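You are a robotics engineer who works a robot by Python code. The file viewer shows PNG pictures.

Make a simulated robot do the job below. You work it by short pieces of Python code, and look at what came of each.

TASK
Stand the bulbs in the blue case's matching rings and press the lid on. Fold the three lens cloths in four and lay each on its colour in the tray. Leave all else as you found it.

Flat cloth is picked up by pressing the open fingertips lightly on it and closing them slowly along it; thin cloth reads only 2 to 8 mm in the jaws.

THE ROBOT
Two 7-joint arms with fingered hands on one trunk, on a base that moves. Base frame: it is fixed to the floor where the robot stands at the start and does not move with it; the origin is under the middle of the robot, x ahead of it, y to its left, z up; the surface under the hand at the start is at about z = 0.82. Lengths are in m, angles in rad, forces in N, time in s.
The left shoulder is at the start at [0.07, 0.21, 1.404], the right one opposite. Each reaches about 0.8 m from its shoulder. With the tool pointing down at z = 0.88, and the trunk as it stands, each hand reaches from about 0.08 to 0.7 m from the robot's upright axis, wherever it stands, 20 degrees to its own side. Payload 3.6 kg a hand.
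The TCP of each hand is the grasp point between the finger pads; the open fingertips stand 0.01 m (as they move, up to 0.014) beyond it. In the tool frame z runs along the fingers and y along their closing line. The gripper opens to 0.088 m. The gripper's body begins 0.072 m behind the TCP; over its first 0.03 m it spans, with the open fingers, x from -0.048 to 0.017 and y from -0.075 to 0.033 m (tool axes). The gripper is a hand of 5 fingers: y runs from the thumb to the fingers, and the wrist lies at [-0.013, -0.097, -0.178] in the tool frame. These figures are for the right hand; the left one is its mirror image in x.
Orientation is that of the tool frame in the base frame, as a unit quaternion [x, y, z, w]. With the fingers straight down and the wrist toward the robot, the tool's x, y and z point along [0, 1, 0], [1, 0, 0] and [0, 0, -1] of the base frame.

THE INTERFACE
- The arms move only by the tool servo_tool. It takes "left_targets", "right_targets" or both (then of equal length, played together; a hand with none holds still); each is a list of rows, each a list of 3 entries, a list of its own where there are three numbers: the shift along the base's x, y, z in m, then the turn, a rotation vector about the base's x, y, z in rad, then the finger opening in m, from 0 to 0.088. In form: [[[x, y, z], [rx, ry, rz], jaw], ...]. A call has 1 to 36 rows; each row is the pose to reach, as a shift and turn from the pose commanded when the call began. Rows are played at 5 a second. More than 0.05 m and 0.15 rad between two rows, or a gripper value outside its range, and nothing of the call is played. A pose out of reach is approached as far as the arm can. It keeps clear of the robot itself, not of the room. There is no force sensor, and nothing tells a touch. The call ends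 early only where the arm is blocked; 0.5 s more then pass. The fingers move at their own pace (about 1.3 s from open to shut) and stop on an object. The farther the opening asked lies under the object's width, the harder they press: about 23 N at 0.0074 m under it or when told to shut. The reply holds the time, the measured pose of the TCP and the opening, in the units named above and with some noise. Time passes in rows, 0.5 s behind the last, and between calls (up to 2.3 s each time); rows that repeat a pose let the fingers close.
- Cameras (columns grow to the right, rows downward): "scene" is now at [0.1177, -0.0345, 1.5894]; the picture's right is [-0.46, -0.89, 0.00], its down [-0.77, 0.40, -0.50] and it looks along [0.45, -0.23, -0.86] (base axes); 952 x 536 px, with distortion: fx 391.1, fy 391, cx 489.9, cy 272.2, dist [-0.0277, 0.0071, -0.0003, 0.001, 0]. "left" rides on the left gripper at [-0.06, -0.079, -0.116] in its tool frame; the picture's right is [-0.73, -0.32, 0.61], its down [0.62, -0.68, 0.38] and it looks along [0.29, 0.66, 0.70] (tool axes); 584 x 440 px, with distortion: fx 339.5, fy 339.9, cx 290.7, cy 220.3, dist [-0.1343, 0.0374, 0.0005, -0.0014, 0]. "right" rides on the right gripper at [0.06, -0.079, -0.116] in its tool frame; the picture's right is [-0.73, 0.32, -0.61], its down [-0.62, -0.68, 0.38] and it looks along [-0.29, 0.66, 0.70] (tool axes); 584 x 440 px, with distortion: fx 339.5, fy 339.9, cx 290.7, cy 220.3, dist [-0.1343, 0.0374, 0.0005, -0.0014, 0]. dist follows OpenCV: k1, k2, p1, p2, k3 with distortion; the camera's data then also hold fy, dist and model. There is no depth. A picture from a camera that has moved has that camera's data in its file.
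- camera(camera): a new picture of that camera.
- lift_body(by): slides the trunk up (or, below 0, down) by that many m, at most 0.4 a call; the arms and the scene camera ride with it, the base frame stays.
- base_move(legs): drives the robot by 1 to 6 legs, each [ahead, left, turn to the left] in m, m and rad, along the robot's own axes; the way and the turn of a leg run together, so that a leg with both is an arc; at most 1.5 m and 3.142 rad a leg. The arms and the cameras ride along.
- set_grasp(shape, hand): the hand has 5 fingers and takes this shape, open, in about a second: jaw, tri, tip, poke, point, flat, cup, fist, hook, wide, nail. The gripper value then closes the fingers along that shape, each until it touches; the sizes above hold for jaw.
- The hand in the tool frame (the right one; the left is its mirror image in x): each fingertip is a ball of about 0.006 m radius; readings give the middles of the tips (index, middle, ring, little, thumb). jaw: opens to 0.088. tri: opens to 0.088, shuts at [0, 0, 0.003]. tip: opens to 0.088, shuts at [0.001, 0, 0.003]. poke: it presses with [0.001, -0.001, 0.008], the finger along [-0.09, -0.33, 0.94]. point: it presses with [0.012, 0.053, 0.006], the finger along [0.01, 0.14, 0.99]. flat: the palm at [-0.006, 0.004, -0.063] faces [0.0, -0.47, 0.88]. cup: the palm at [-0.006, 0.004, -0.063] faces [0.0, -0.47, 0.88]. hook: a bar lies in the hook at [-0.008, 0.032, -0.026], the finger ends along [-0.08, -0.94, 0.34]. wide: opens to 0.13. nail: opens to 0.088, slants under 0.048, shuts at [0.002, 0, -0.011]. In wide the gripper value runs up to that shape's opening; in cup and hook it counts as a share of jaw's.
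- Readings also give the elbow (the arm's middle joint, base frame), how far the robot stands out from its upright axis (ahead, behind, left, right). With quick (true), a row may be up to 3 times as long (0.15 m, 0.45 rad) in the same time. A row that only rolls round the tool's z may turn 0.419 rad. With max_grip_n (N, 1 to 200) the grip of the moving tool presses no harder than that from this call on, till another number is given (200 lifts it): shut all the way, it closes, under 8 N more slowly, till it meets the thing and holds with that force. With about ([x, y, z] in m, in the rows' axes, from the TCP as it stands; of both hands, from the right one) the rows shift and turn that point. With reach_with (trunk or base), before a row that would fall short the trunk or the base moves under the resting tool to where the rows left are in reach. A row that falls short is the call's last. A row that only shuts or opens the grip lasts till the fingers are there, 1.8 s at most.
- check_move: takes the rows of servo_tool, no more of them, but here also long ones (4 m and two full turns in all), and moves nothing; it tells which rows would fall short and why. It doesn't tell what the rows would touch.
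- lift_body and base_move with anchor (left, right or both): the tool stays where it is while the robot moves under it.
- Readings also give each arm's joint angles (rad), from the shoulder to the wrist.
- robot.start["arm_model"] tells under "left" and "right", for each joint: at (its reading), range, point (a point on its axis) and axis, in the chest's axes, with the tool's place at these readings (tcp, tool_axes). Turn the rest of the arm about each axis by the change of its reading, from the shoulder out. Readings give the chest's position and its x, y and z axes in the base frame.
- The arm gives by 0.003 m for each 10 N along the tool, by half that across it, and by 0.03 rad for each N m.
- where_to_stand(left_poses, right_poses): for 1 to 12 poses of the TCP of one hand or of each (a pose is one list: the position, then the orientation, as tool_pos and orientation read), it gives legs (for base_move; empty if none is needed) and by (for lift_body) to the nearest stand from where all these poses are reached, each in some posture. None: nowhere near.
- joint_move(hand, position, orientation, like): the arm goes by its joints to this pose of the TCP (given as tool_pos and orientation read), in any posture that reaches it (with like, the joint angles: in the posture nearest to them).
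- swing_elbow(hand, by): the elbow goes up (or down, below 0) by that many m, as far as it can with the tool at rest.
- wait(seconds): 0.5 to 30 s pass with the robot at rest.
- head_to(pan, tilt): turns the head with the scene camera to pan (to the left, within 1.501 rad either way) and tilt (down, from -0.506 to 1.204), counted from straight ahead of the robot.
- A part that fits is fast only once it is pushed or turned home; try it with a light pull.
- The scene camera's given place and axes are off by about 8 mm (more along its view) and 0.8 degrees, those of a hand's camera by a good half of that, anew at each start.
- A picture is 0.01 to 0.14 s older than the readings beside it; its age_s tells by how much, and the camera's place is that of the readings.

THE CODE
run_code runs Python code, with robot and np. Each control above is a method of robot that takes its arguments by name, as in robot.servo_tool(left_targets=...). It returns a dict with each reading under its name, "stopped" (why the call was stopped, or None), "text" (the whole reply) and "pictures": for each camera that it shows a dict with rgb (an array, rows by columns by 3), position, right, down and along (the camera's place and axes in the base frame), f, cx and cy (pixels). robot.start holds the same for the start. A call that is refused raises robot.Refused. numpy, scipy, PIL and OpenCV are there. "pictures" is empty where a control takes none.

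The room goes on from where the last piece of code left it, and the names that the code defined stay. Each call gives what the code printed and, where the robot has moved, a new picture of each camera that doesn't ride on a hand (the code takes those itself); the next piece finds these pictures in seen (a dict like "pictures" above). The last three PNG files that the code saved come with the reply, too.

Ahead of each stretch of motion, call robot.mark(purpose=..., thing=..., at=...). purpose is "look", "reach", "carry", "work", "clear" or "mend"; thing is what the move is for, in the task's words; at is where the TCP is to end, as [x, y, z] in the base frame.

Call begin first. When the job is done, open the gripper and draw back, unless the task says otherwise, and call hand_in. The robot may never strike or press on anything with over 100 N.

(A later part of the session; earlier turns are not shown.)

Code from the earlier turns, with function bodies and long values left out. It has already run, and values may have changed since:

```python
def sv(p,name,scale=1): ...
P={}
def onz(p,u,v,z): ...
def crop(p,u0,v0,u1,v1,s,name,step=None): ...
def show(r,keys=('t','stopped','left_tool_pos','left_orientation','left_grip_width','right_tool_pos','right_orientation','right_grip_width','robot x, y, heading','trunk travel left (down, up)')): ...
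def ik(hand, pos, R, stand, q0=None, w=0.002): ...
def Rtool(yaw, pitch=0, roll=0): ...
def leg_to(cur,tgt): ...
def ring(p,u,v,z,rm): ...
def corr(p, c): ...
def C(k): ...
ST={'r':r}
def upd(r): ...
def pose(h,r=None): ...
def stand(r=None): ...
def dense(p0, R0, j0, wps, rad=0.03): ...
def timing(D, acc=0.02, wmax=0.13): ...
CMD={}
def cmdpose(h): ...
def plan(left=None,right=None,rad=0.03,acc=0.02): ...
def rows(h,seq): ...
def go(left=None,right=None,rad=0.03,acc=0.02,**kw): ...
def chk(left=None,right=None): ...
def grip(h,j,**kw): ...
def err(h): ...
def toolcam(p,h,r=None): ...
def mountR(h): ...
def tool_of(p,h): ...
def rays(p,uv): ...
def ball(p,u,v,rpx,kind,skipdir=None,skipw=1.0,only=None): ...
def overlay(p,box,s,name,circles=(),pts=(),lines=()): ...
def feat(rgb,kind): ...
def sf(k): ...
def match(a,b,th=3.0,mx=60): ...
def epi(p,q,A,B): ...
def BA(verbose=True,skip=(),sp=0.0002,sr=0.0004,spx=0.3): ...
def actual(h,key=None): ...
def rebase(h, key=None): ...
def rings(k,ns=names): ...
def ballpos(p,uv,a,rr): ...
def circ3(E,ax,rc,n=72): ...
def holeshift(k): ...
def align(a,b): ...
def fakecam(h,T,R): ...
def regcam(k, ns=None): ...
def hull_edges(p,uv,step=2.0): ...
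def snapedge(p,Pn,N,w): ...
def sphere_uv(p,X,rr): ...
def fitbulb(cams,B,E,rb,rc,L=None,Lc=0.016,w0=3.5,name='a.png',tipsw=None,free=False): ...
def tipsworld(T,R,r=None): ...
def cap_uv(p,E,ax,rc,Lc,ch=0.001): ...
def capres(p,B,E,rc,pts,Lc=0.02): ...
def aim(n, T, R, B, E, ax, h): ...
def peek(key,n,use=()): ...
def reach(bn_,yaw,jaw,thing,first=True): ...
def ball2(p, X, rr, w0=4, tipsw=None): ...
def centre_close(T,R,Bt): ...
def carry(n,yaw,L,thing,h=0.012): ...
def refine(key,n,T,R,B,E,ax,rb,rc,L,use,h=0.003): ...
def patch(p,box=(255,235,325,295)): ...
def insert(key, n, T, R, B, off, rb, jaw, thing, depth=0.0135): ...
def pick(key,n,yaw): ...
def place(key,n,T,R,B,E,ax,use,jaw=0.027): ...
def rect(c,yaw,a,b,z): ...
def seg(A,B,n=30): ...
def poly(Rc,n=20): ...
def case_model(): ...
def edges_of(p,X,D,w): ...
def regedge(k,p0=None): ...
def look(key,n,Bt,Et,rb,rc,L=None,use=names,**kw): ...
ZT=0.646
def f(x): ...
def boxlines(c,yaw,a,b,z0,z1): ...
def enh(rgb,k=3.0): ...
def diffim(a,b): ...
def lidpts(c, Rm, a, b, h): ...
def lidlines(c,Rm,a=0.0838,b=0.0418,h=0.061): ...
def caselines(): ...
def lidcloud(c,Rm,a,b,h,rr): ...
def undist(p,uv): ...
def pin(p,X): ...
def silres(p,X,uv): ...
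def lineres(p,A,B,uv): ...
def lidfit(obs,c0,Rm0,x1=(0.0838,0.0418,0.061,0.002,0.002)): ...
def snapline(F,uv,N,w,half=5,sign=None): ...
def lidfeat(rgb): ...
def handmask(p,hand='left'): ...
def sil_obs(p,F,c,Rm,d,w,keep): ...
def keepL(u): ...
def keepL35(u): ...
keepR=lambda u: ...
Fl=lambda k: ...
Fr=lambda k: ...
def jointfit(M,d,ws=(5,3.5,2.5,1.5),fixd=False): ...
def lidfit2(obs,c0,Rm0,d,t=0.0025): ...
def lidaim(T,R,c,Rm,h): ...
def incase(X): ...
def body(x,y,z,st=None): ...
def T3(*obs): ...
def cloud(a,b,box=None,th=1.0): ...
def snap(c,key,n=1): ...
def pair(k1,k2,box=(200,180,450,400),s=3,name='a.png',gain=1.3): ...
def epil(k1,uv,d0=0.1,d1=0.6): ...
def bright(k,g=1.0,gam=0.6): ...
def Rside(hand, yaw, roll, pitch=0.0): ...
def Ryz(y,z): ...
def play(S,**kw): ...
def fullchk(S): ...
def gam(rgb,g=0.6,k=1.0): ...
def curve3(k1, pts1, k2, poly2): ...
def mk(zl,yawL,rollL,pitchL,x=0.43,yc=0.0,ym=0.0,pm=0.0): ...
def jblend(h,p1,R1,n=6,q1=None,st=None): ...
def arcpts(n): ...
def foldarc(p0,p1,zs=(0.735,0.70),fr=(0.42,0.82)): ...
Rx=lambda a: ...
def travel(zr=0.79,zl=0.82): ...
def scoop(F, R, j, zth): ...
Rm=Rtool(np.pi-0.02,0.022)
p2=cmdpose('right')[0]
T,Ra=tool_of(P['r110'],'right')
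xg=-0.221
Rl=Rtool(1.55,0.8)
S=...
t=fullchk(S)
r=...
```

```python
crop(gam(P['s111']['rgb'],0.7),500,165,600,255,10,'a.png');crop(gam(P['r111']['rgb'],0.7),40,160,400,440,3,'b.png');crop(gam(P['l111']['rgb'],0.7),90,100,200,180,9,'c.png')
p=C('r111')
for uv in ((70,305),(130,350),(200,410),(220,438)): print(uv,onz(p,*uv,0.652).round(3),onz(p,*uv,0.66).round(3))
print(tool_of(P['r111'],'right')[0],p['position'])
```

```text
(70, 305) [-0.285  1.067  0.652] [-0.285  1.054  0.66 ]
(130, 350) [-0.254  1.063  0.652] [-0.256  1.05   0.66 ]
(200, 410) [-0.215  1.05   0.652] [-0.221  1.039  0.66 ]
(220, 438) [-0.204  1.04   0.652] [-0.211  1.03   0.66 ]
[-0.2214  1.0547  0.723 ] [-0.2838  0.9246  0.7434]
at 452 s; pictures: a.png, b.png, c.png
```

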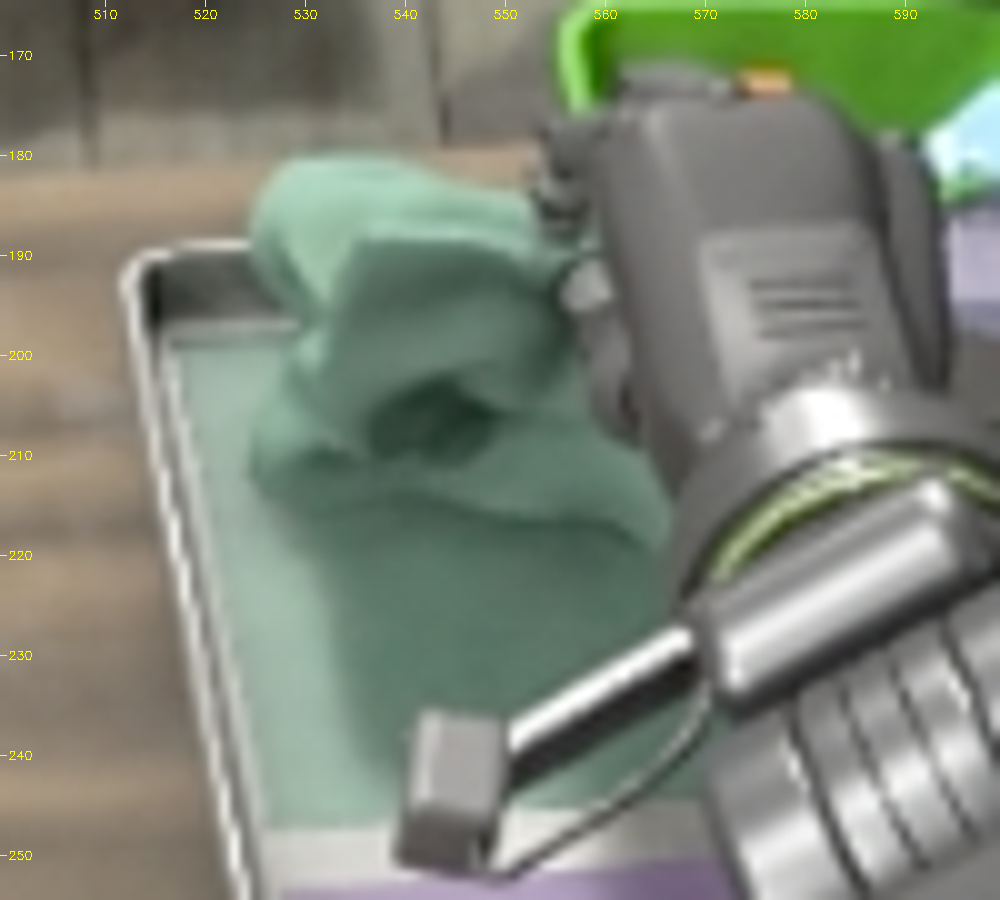

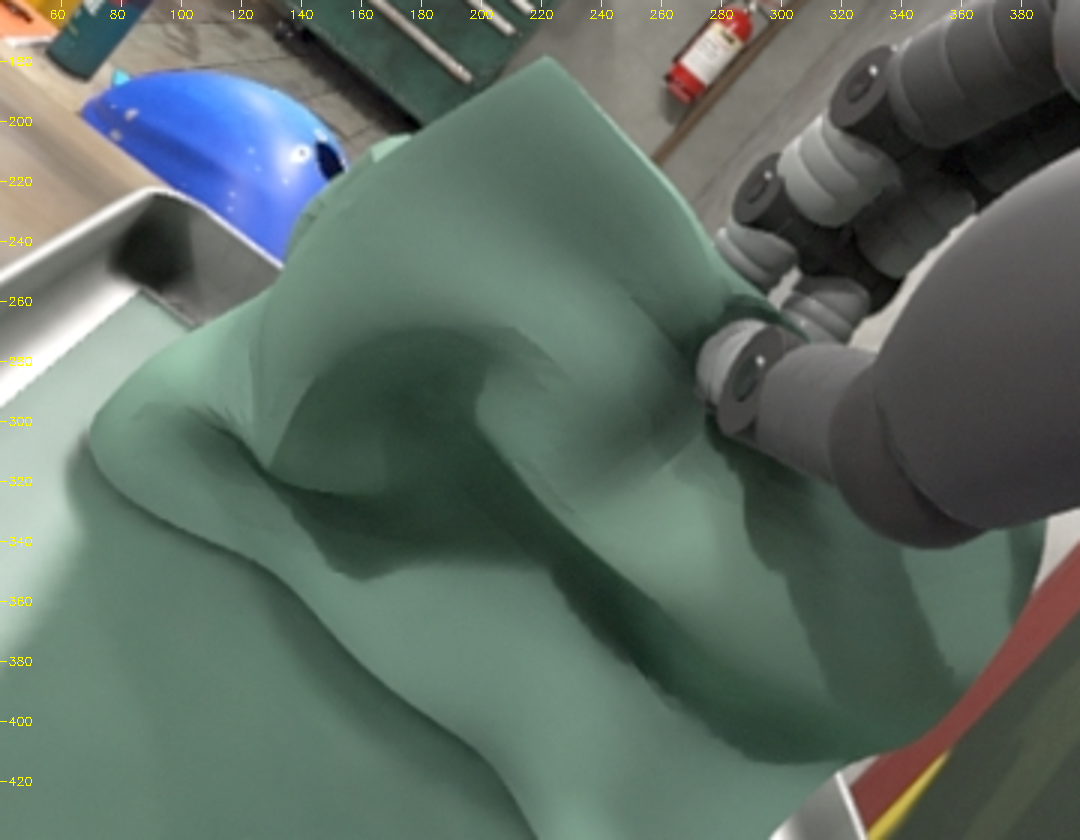

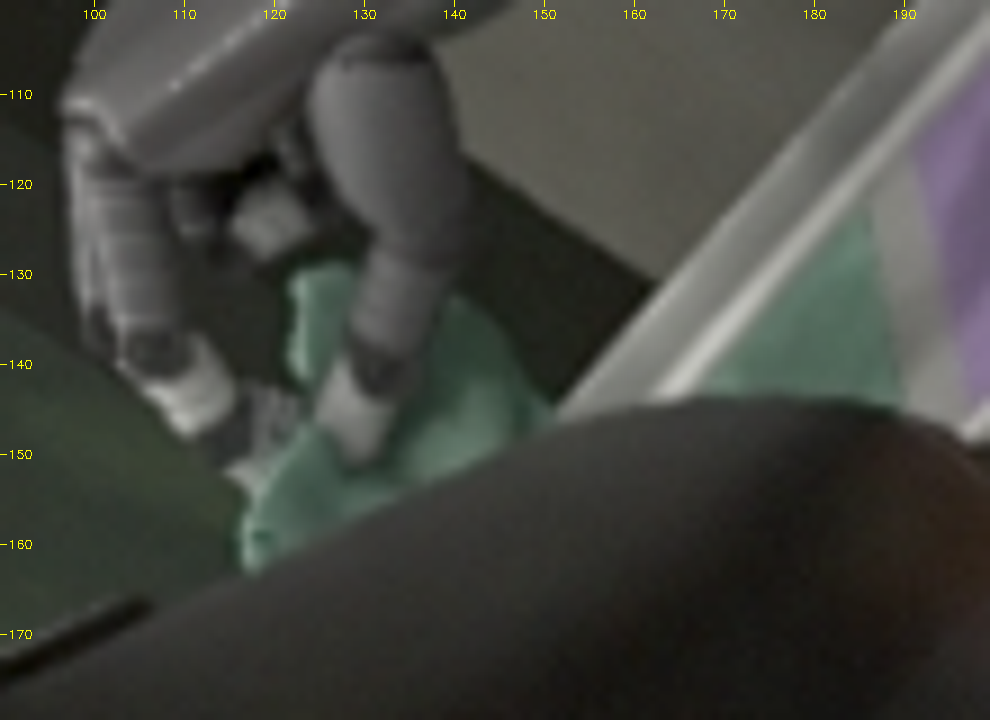

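```python
st=stand();print(st,ST['r']['stands out'],ST['r']['right_elbow'])
for cz in (0.97,0.90):
    for pos,pt in (((-0.221,1.18,0.77),0.3),((-0.221,1.18,0.77),0.45),((-0.221,1.19,0.77),0.55),((-0.221,1.16,0.77),0.3),((-0.221,0.998,0.672),0.55)):
        q,e_,el=ik('right',pos,Rtool(1.55,pt),(st[0],st[1],st[2],cz),ST['r']['right_joint angles']);print(cz,pos,pt,q.round(2),round(e_,4),el.round(2))
p=C('s111');print(onz(p,530,189,0.666),onz(p,530,179.5,ZT))
```

```text
(-0.4478, 0.3502, 1.552, 1.0908) [0.731, 0.267, 0.52, 0.288] [-0.2078, 0.5702, 0.8236]
0.97 (-0.221, 1.18, 0.77) 0.3 [ 1.38  0.08 -0.64  0.2   0.56 -0.56  0.09] 0.0171 [-0.22  0.72  0.94]
0.97 (-0.221, 1.18, 0.77) 0.45 [ 1.37  0.11 -0.98  0.21  0.82 -0.39  0.18] 0.0031 [-0.22  0.72  0.93]
0.97 (-0.221, 1.19, 0.77) 0.55 [ 1.35  0.1  -0.98  0.2   0.73 -0.27  0.26] 0.0047 [-0.22  0.72  0.92]
0.97 (-0.221, 1.16, 0.77) 0.3 [ 1.41  0.14 -1.05  0.26  0.91 -0.6   0.17] 0.0004 [-0.22  0.72  0.94]
0.97 (-0.221, 0.998, 0.672) 0.55 [ 0.49  0.57 -0.61  1.64 -0.04 -0.76  0.84] 0.0 [-0.08  0.56  0.75]
0.9 (-0.221, 1.18, 0.77) 0.3 [ 1.5   0.08 -0.63  0.2   0.58 -0.68  0.07] 0.0142 [-0.22  0.73  0.9 ]
0.9 (-0.221, 1.18, 0.77) 0.45 [ 1.46  0.18 -1.07  0.37  0.84 -0.56  0.27] 0.0001 [-0.2   0.72  0.88]
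0.9 (-0.221, 1.19, 0.77) 0.55 [ 1.43  0.19 -1.06  0.38  0.74 -0.44  0.35] 0.0001 [-0.2   0.72  0.87]
0.9 (-0.221, 1.16, 0.77) 0.3 [ 1.51  0.2  -1.14  0.39  0.97 -0.74  0.24] 0.0001 [-0.2   0.72  0.89]
0.9 (-0.221, 0.998, 0.672) 0.55 [ 0.82  0.8  -0.97  1.76  0.1  -0.9   1.1 ] 0.0 [-0.03  0.59  0.76]
[-0.2634  1.134   0.666 ] [-0.2514  1.1879  0.646 ]
at 452 s; pictures: none, as the robot has not moved
```

```python
robot.mark(purpose='mend',thing='green lens cloth',at=[-0.221,1.095,0.79])
S=plan(right=[((xg,1.085,0.785),Rtool(1.55,0.45),0.002,0.02),((xg,1.10,0.795),Rtool(1.55,0.3),0.002,0.02)],acc=0.01);t=fullchk(S);print(t)
if t.startswith('every'):
    r=play(S);show(r);print(r['right_joint angles'],r['right_elbow'])
    snap('right','r112');snap('scene','s112');snap('left','l112')
    crop(gam(P['s112']['rgb'],0.7),500,140,600,240,9,'a.png');sv(gam(P['r112']['rgb'],0.8),'c.png',1.6);crop(gam(P['l112']['rgb'],0.7),30,60,200,200,6,'b.png')
```

```text
every row is in reach
{'t': 454.7, 'stopped': None, 'left_tool_pos': [-0.7053, 0.8491, 0.7573], 'left_orientation': [0.727, 0.687, 0.015, 0.018], 'left_grip_width': 0.0439, 'right_tool_pos': [-0.2215, 1.1016, 0.7933], 'right_orientation': [0.011, 0.989, 0.149, 0.001], 'right_grip_width': 0.0091, 'robot x, y, heading': [-0.4478, 0.3502, 1.552], 'trunk travel left (down, up)': [-0.626, 0.314]}
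[0.92, 0.311, -0.607, 0.946, 0.339, -0.771, 0.394] [-0.1558, 0.665, 0.9279]
at 455 s; pictures: scene, a.png, c.png, b.png
```

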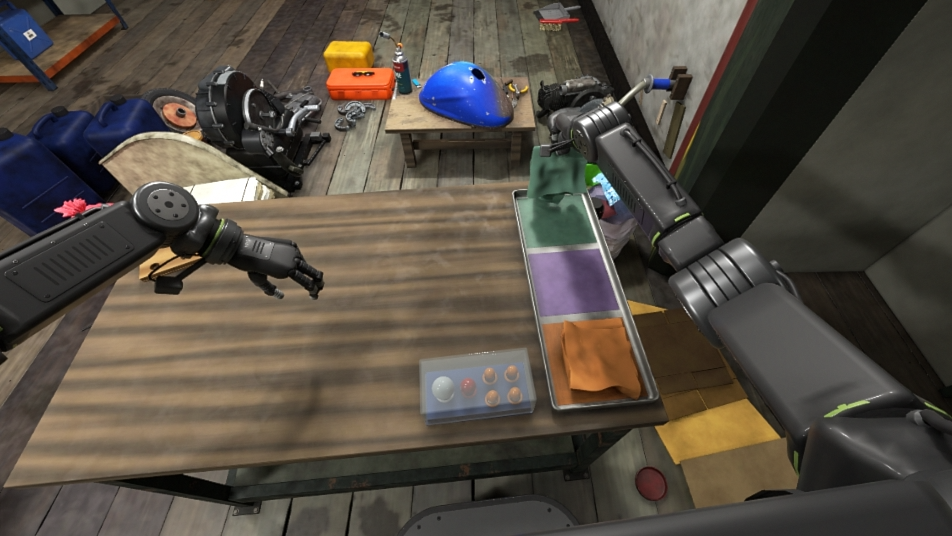

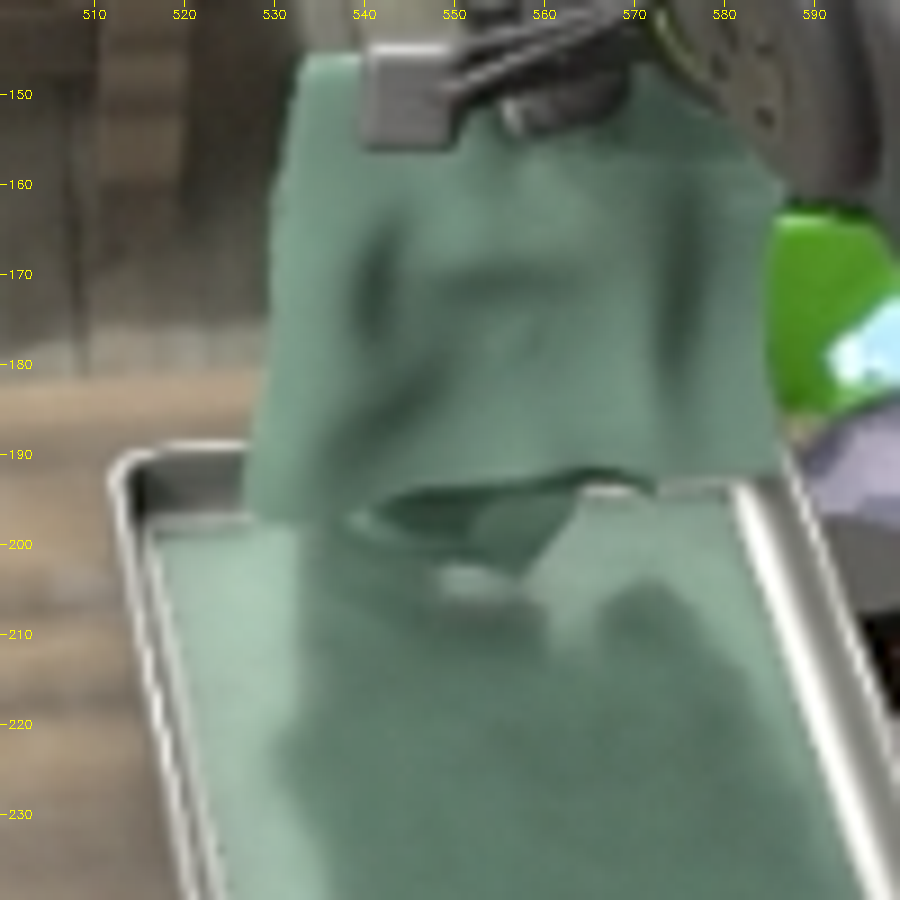

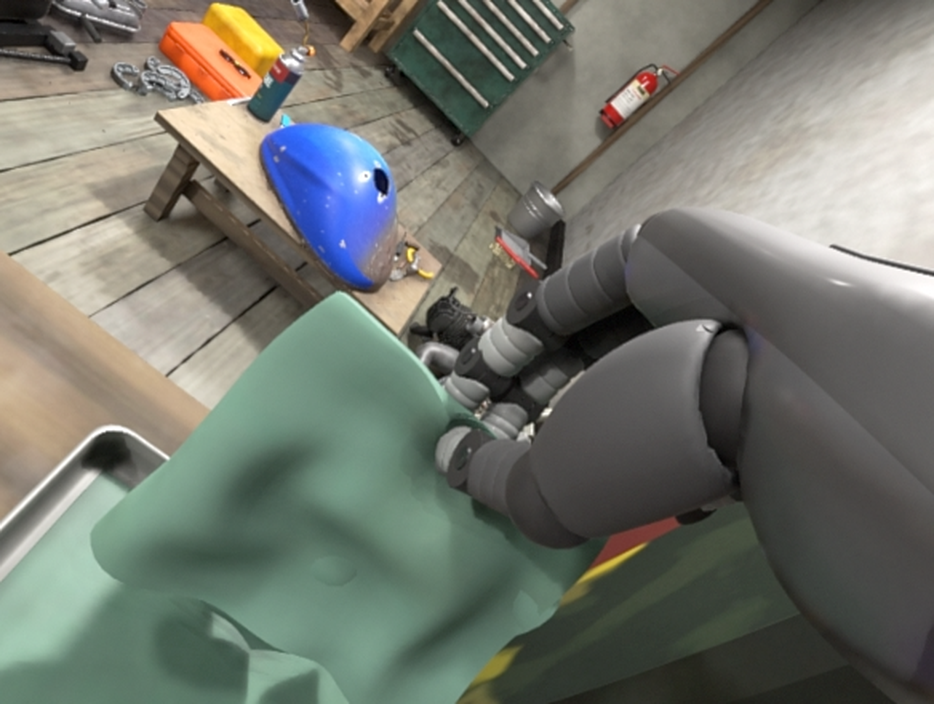

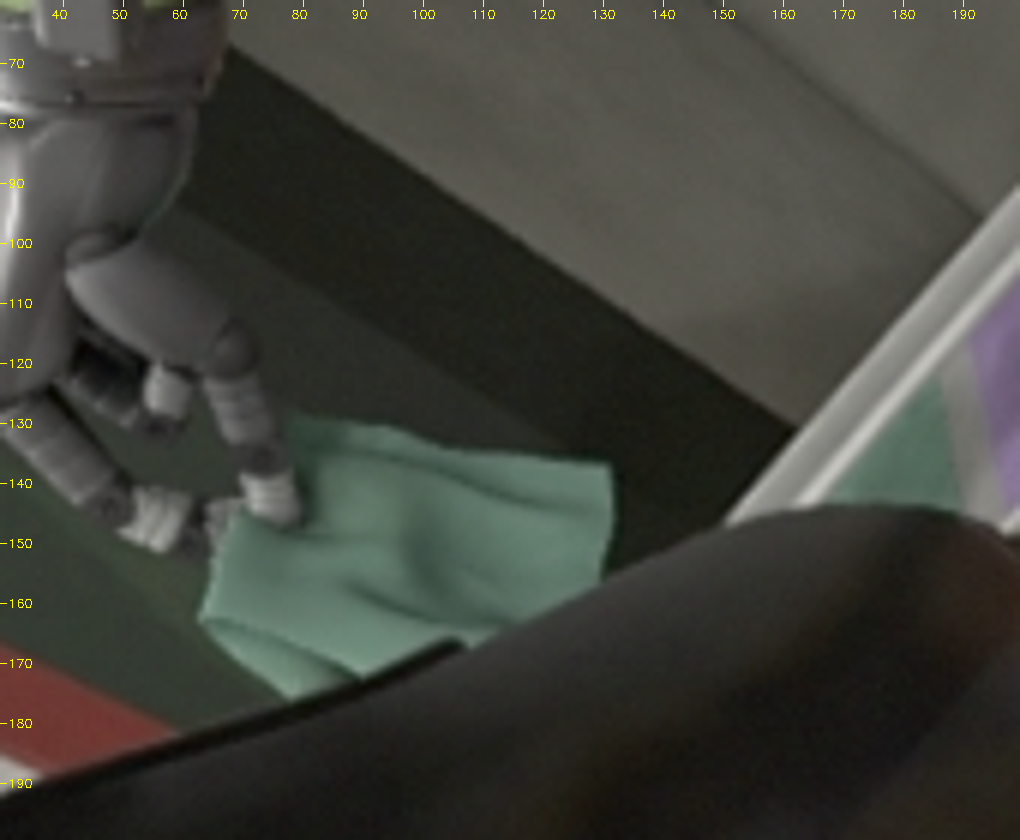

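```python
crop(gam(P['r112']['rgb'],1.0,1.2),40,300,320,440,4,'a.png')
crop(gam(P['r110']['rgb'],0.8),70,260,380,420,4,'b.png')
overlay(C('r112'),(0,200,400,440),3,'c.png',lines=[epil('s112',(557,203),0.8,1.1),epil('s112',(586,192),0.8,1.1),epil('s112',(572,194),0.8,1.1),epil('s112',(528,196),0.8,1.1)])
print(T3(('s112',586,192),('l112',131,137)))
```

```text
(array([-0.1616,  1.0604,  0.7127]), np.float64(0.0))
at 455 s; pictures: a.png, b.png, c.png
```

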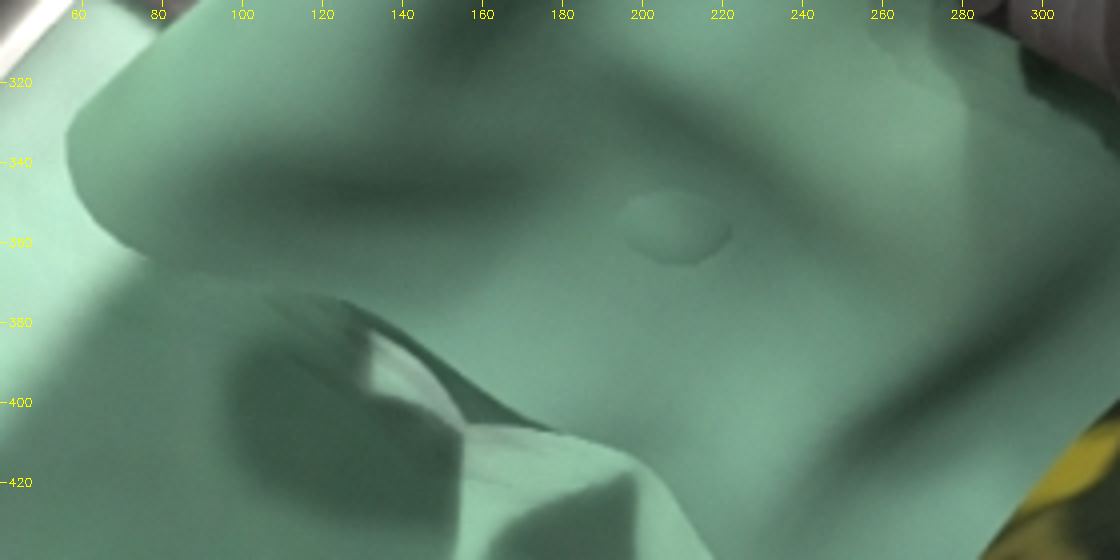

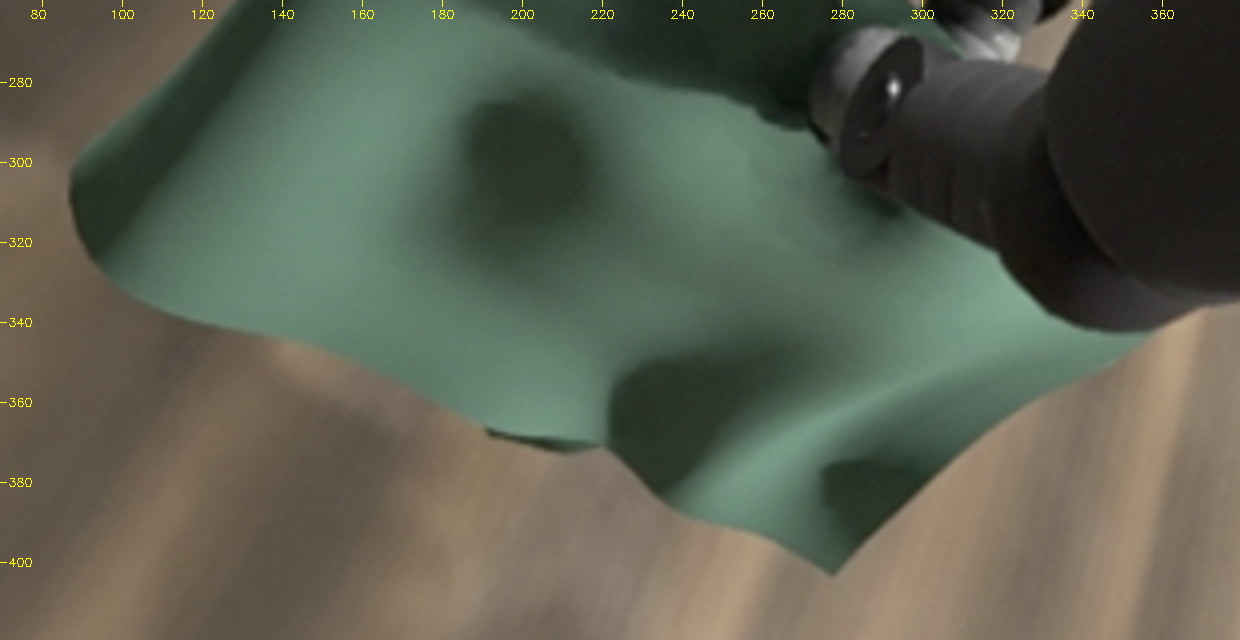

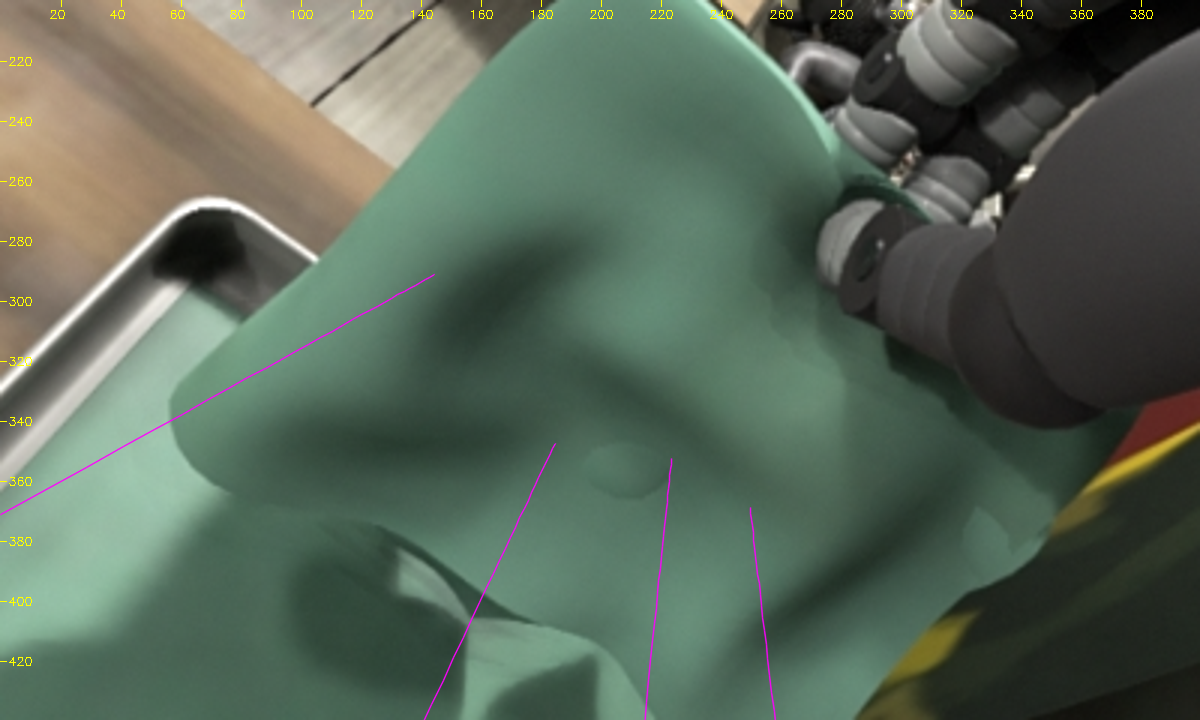

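```python
print(T3(('s112',557,203),('r112',156,406)))
Rt=Rside('right',1.55,0.5,0.2)
S=plan(right=[((-0.205,1.115,0.805),Rt,0.002,0.02)],acc=0.01);t=fullchk(S);print(t)
if t.startswith('every'):
    r=play(S);show(r);print(r['right_joint angles'],r['right_elbow'])
    snap('right','r113');snap('scene','s113');snap('left','l113')
    crop(gam(P['s113']['rgb'],0.7),505,125,615,230,9,'a.png');sv(gam(P['r113']['rgb'],0.8),'c.png',1.6);crop(gam(P['l113']['rgb'],0.7),30,60,200,200,6,'b.png')
```

```text
(array([-0.2102,  1.0884,  0.6594]), np.float64(0.3))
every row is in reach
{'t': 457.9, 'stopped': None, 'left_tool_pos': [-0.7052, 0.8492, 0.7573], 'left_orientation': [0.727, 0.687, 0.015, 0.018], 'left_grip_width': 0.0439, 'right_tool_pos': [-0.2049, 1.1179, 0.8037], 'right_orientation': [0.035, 0.964, 0.099, -0.244], 'right_grip_width': 0.0091, 'robot x, y, heading': [-0.4478, 0.3502, 1.552], 'trunk travel left (down, up)': [-0.626, 0.314]}
[1.138, 0.243, -0.346, 0.361, 1.073, -0.702, -0.213] [-0.1705, 0.6984, 0.9866]
at 458 s; pictures: scene, a.png, c.png, b.png
```

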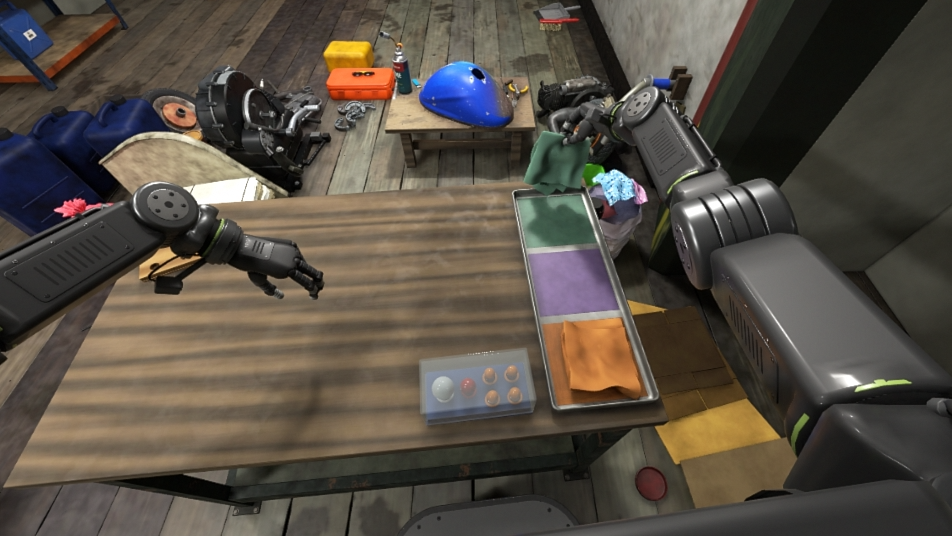

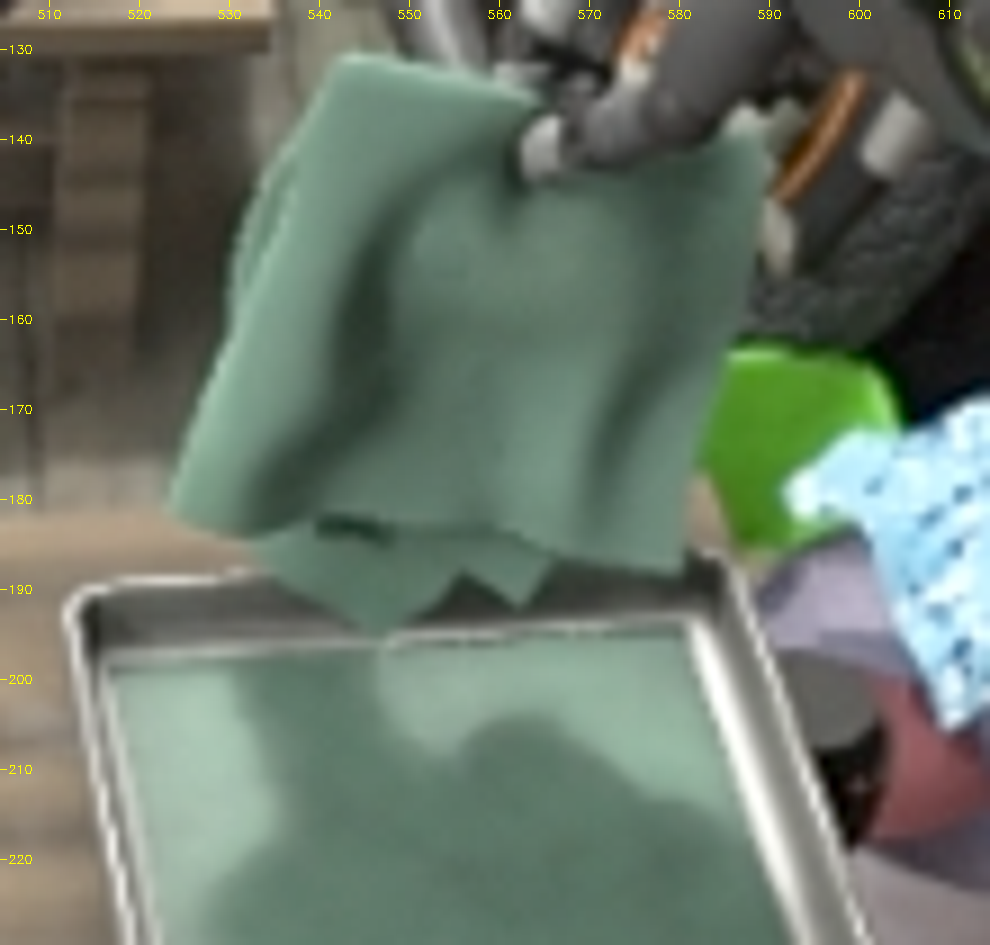

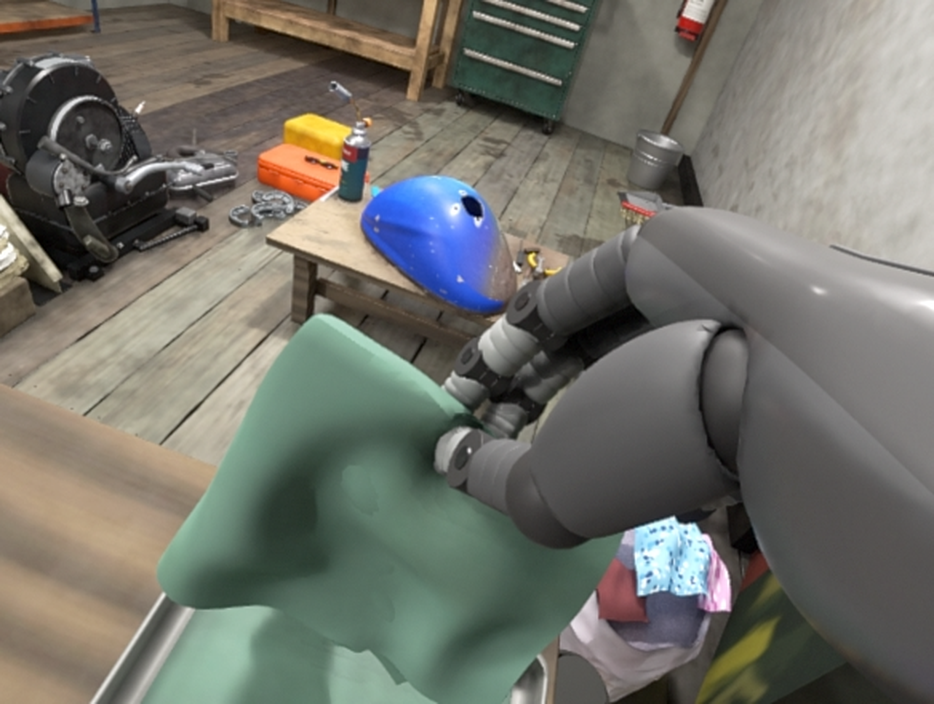

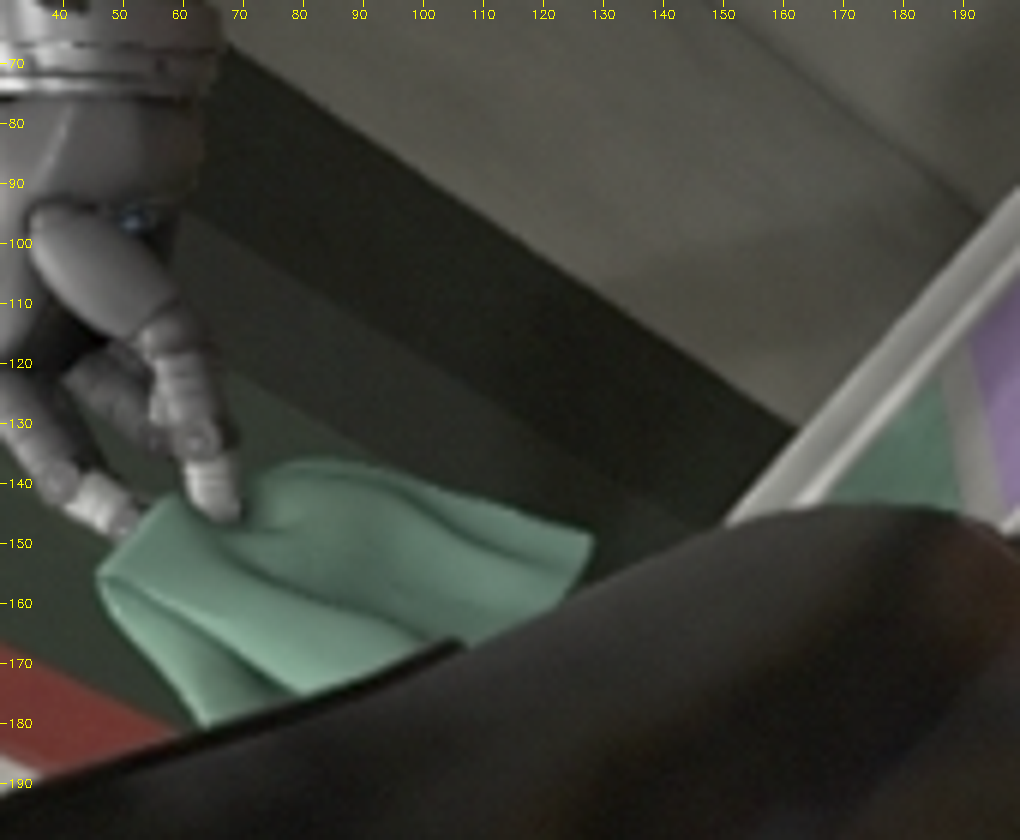

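```python
S=plan(right=[((-0.212,1.115,0.785),Rside('right',1.55,0.35,0.15),0.002,0.015),((-0.218,1.06,0.757),Rside('right',1.55,0.2,0.1),0.002,0.015),((-0.224,0.955,0.738),Rside('right',1.55,0.05,0.15),0.002,0.015)],acc=0.01);t=fullchk(S);print(t)
if t.startswith('every'):
    r=play(S);show(r);print(r['right_joint angles'],r['right_elbow'])
    snap('right','r114');snap('scene','s114');snap('left','l114')
    crop(gam(P['s114']['rgb'],0.7),505,175,625,285,8,'a.png');sv(gam(P['r114']['rgb'],0.8),'c.png',1.6);crop(gam(P['l114']['rgb'],0.7),100,40,270,180,6,'b.png')
```

```text
every row is in reach
{'t': 461.7, 'stopped': None, 'left_tool_pos': [-0.7051, 0.8491, 0.7573], 'left_orientation': [0.727, 0.687, 0.015, 0.018], 'left_grip_width': 0.0439, 'right_tool_pos': [-0.225, 0.9554, 0.7366], 'right_orientation': [0.014, 0.997, 0.074, -0.026], 'right_grip_width': 0.0091, 'robot x, y, heading': [-0.4478, 0.3502, 1.552], 'trunk travel left (down, up)': [-0.626, 0.314]}
[0.545, 0.597, -0.641, 1.6, 0.37, -1.026, 0.658] [-0.076, 0.568, 0.8773]
at 462 s; pictures: scene, a.png, c.png, b.png
```

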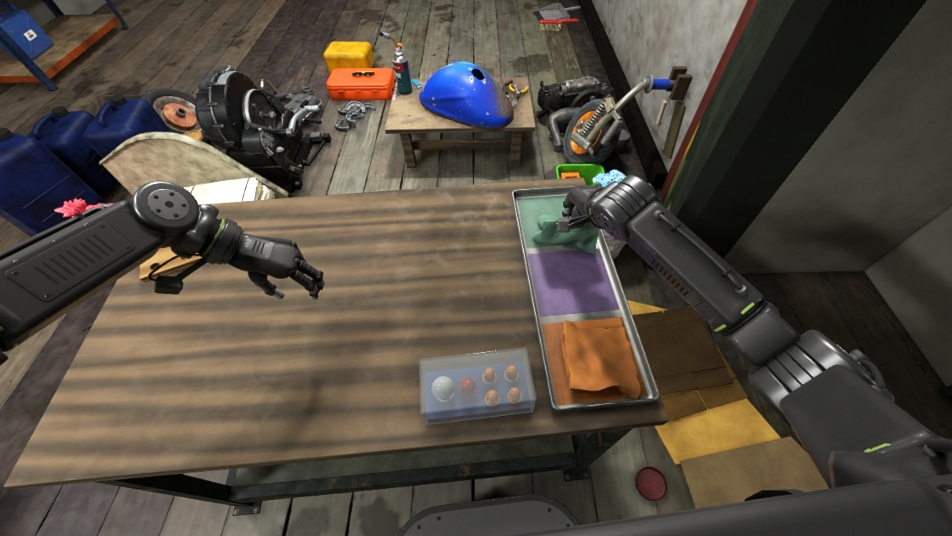

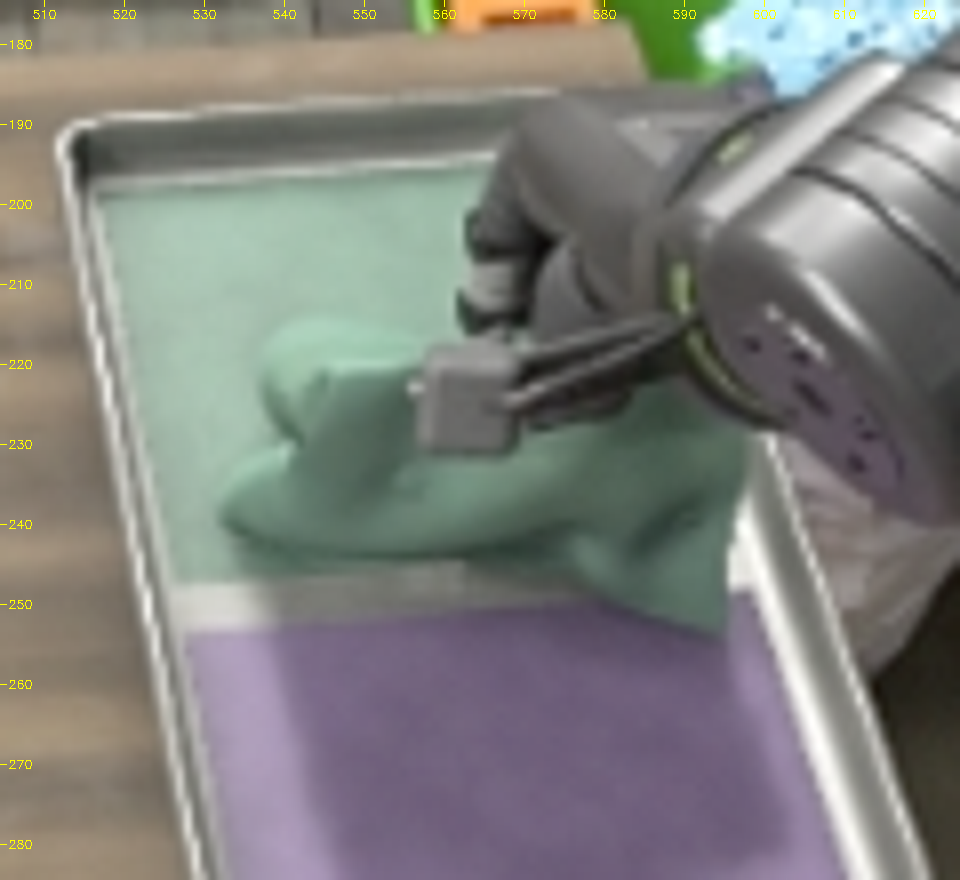

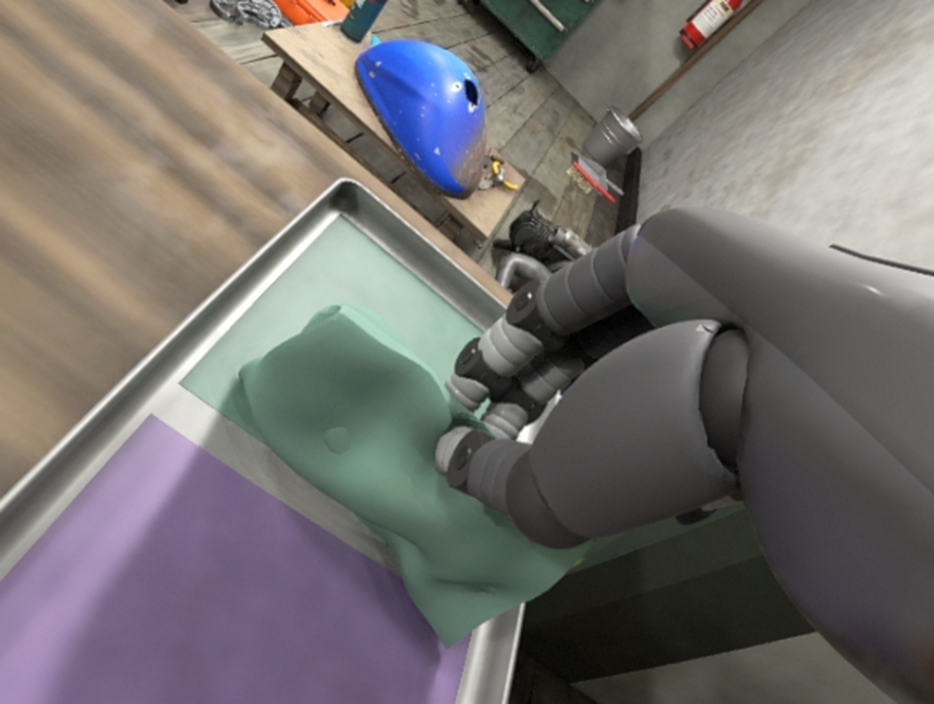

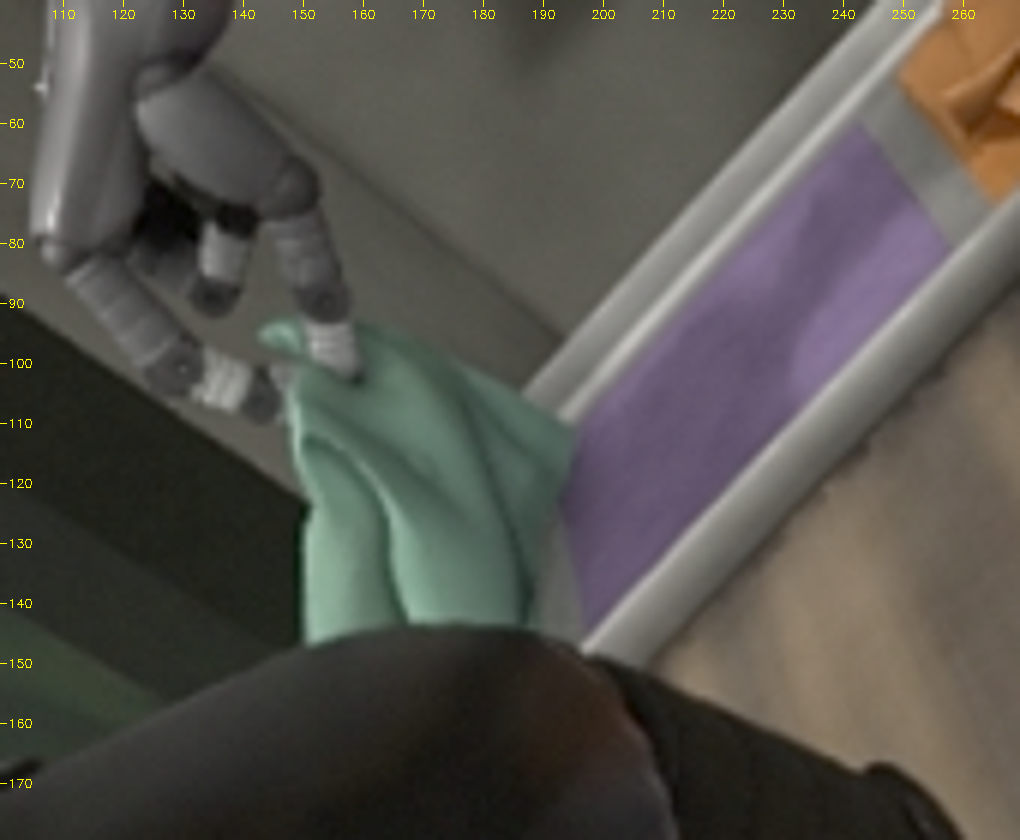

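```python
print(T3(('s114',595,254),('r114',280,402),('l114',195,111)));print(T3(('s114',597,238),('r114',330,372)));print(T3(('s114',577,246),('r114',245,338)))
print(tool_of(P['r114'],'right')[0])
crop(gam(P['r114']['rgb'],1.0,1.2),180,270,400,420,5,'a.png')
```

```text
(array([-0.1619,  0.943 ,  0.6511]), np.float64(0.9))
(array([-0.1667,  0.9481,  0.6983]), np.float64(2.7))
(array([-0.19  ,  0.9778,  0.6365]), np.float64(2.8))
[-0.2239  0.9553  0.7366]
at 462 s; pictures: a.png
```

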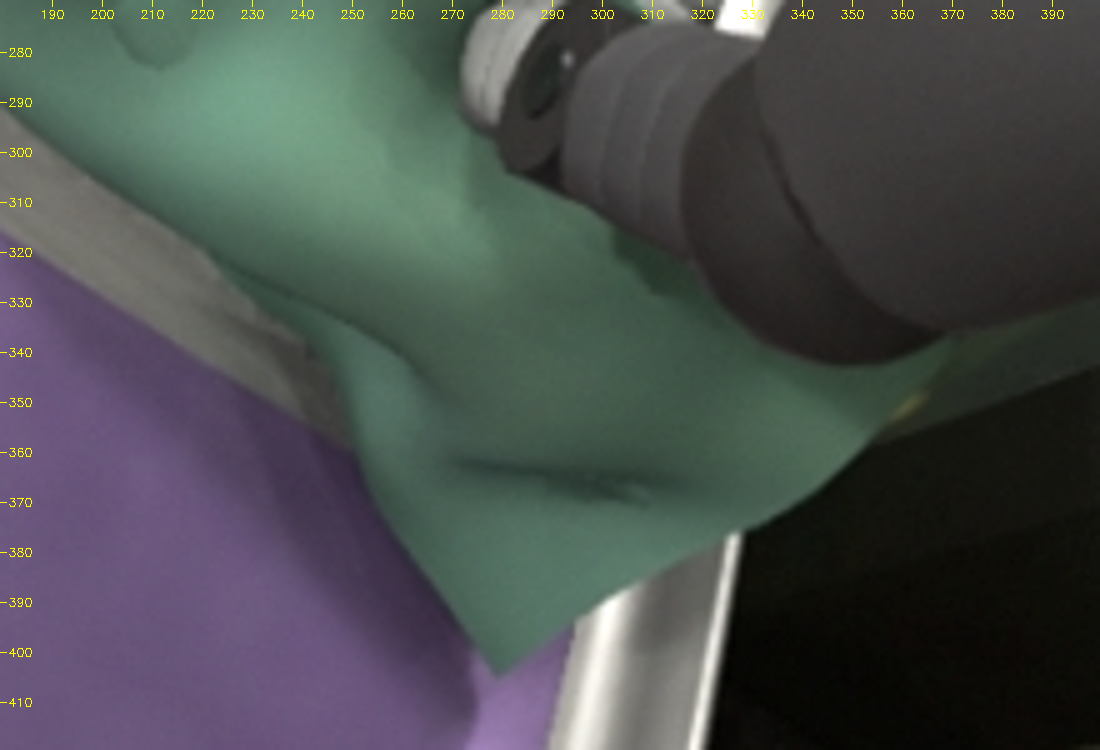

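```python
S=plan(right=[((-0.228,0.90,0.724),Rside('right',1.55,0.05,0.3),0.002,0.012)],acc=0.01);t=fullchk(S);print(t)
if t.startswith('every'):
    r=play(S)
    snap('right','r115');snap('scene','s115');snap('left','l115')
    crop(gam(P['s115']['rgb'],0.7),510,195,630,305,8,'a.png');sv(gam(P['r115']['rgb'],0.8),'c.png',1.6);crop(gam(P['l115']['rgb'],0.7),120,30,290,170,6,'b.png')
```

```text
every row is in reach
at 463 s; pictures: scene, a.png, c.png, b.png
```

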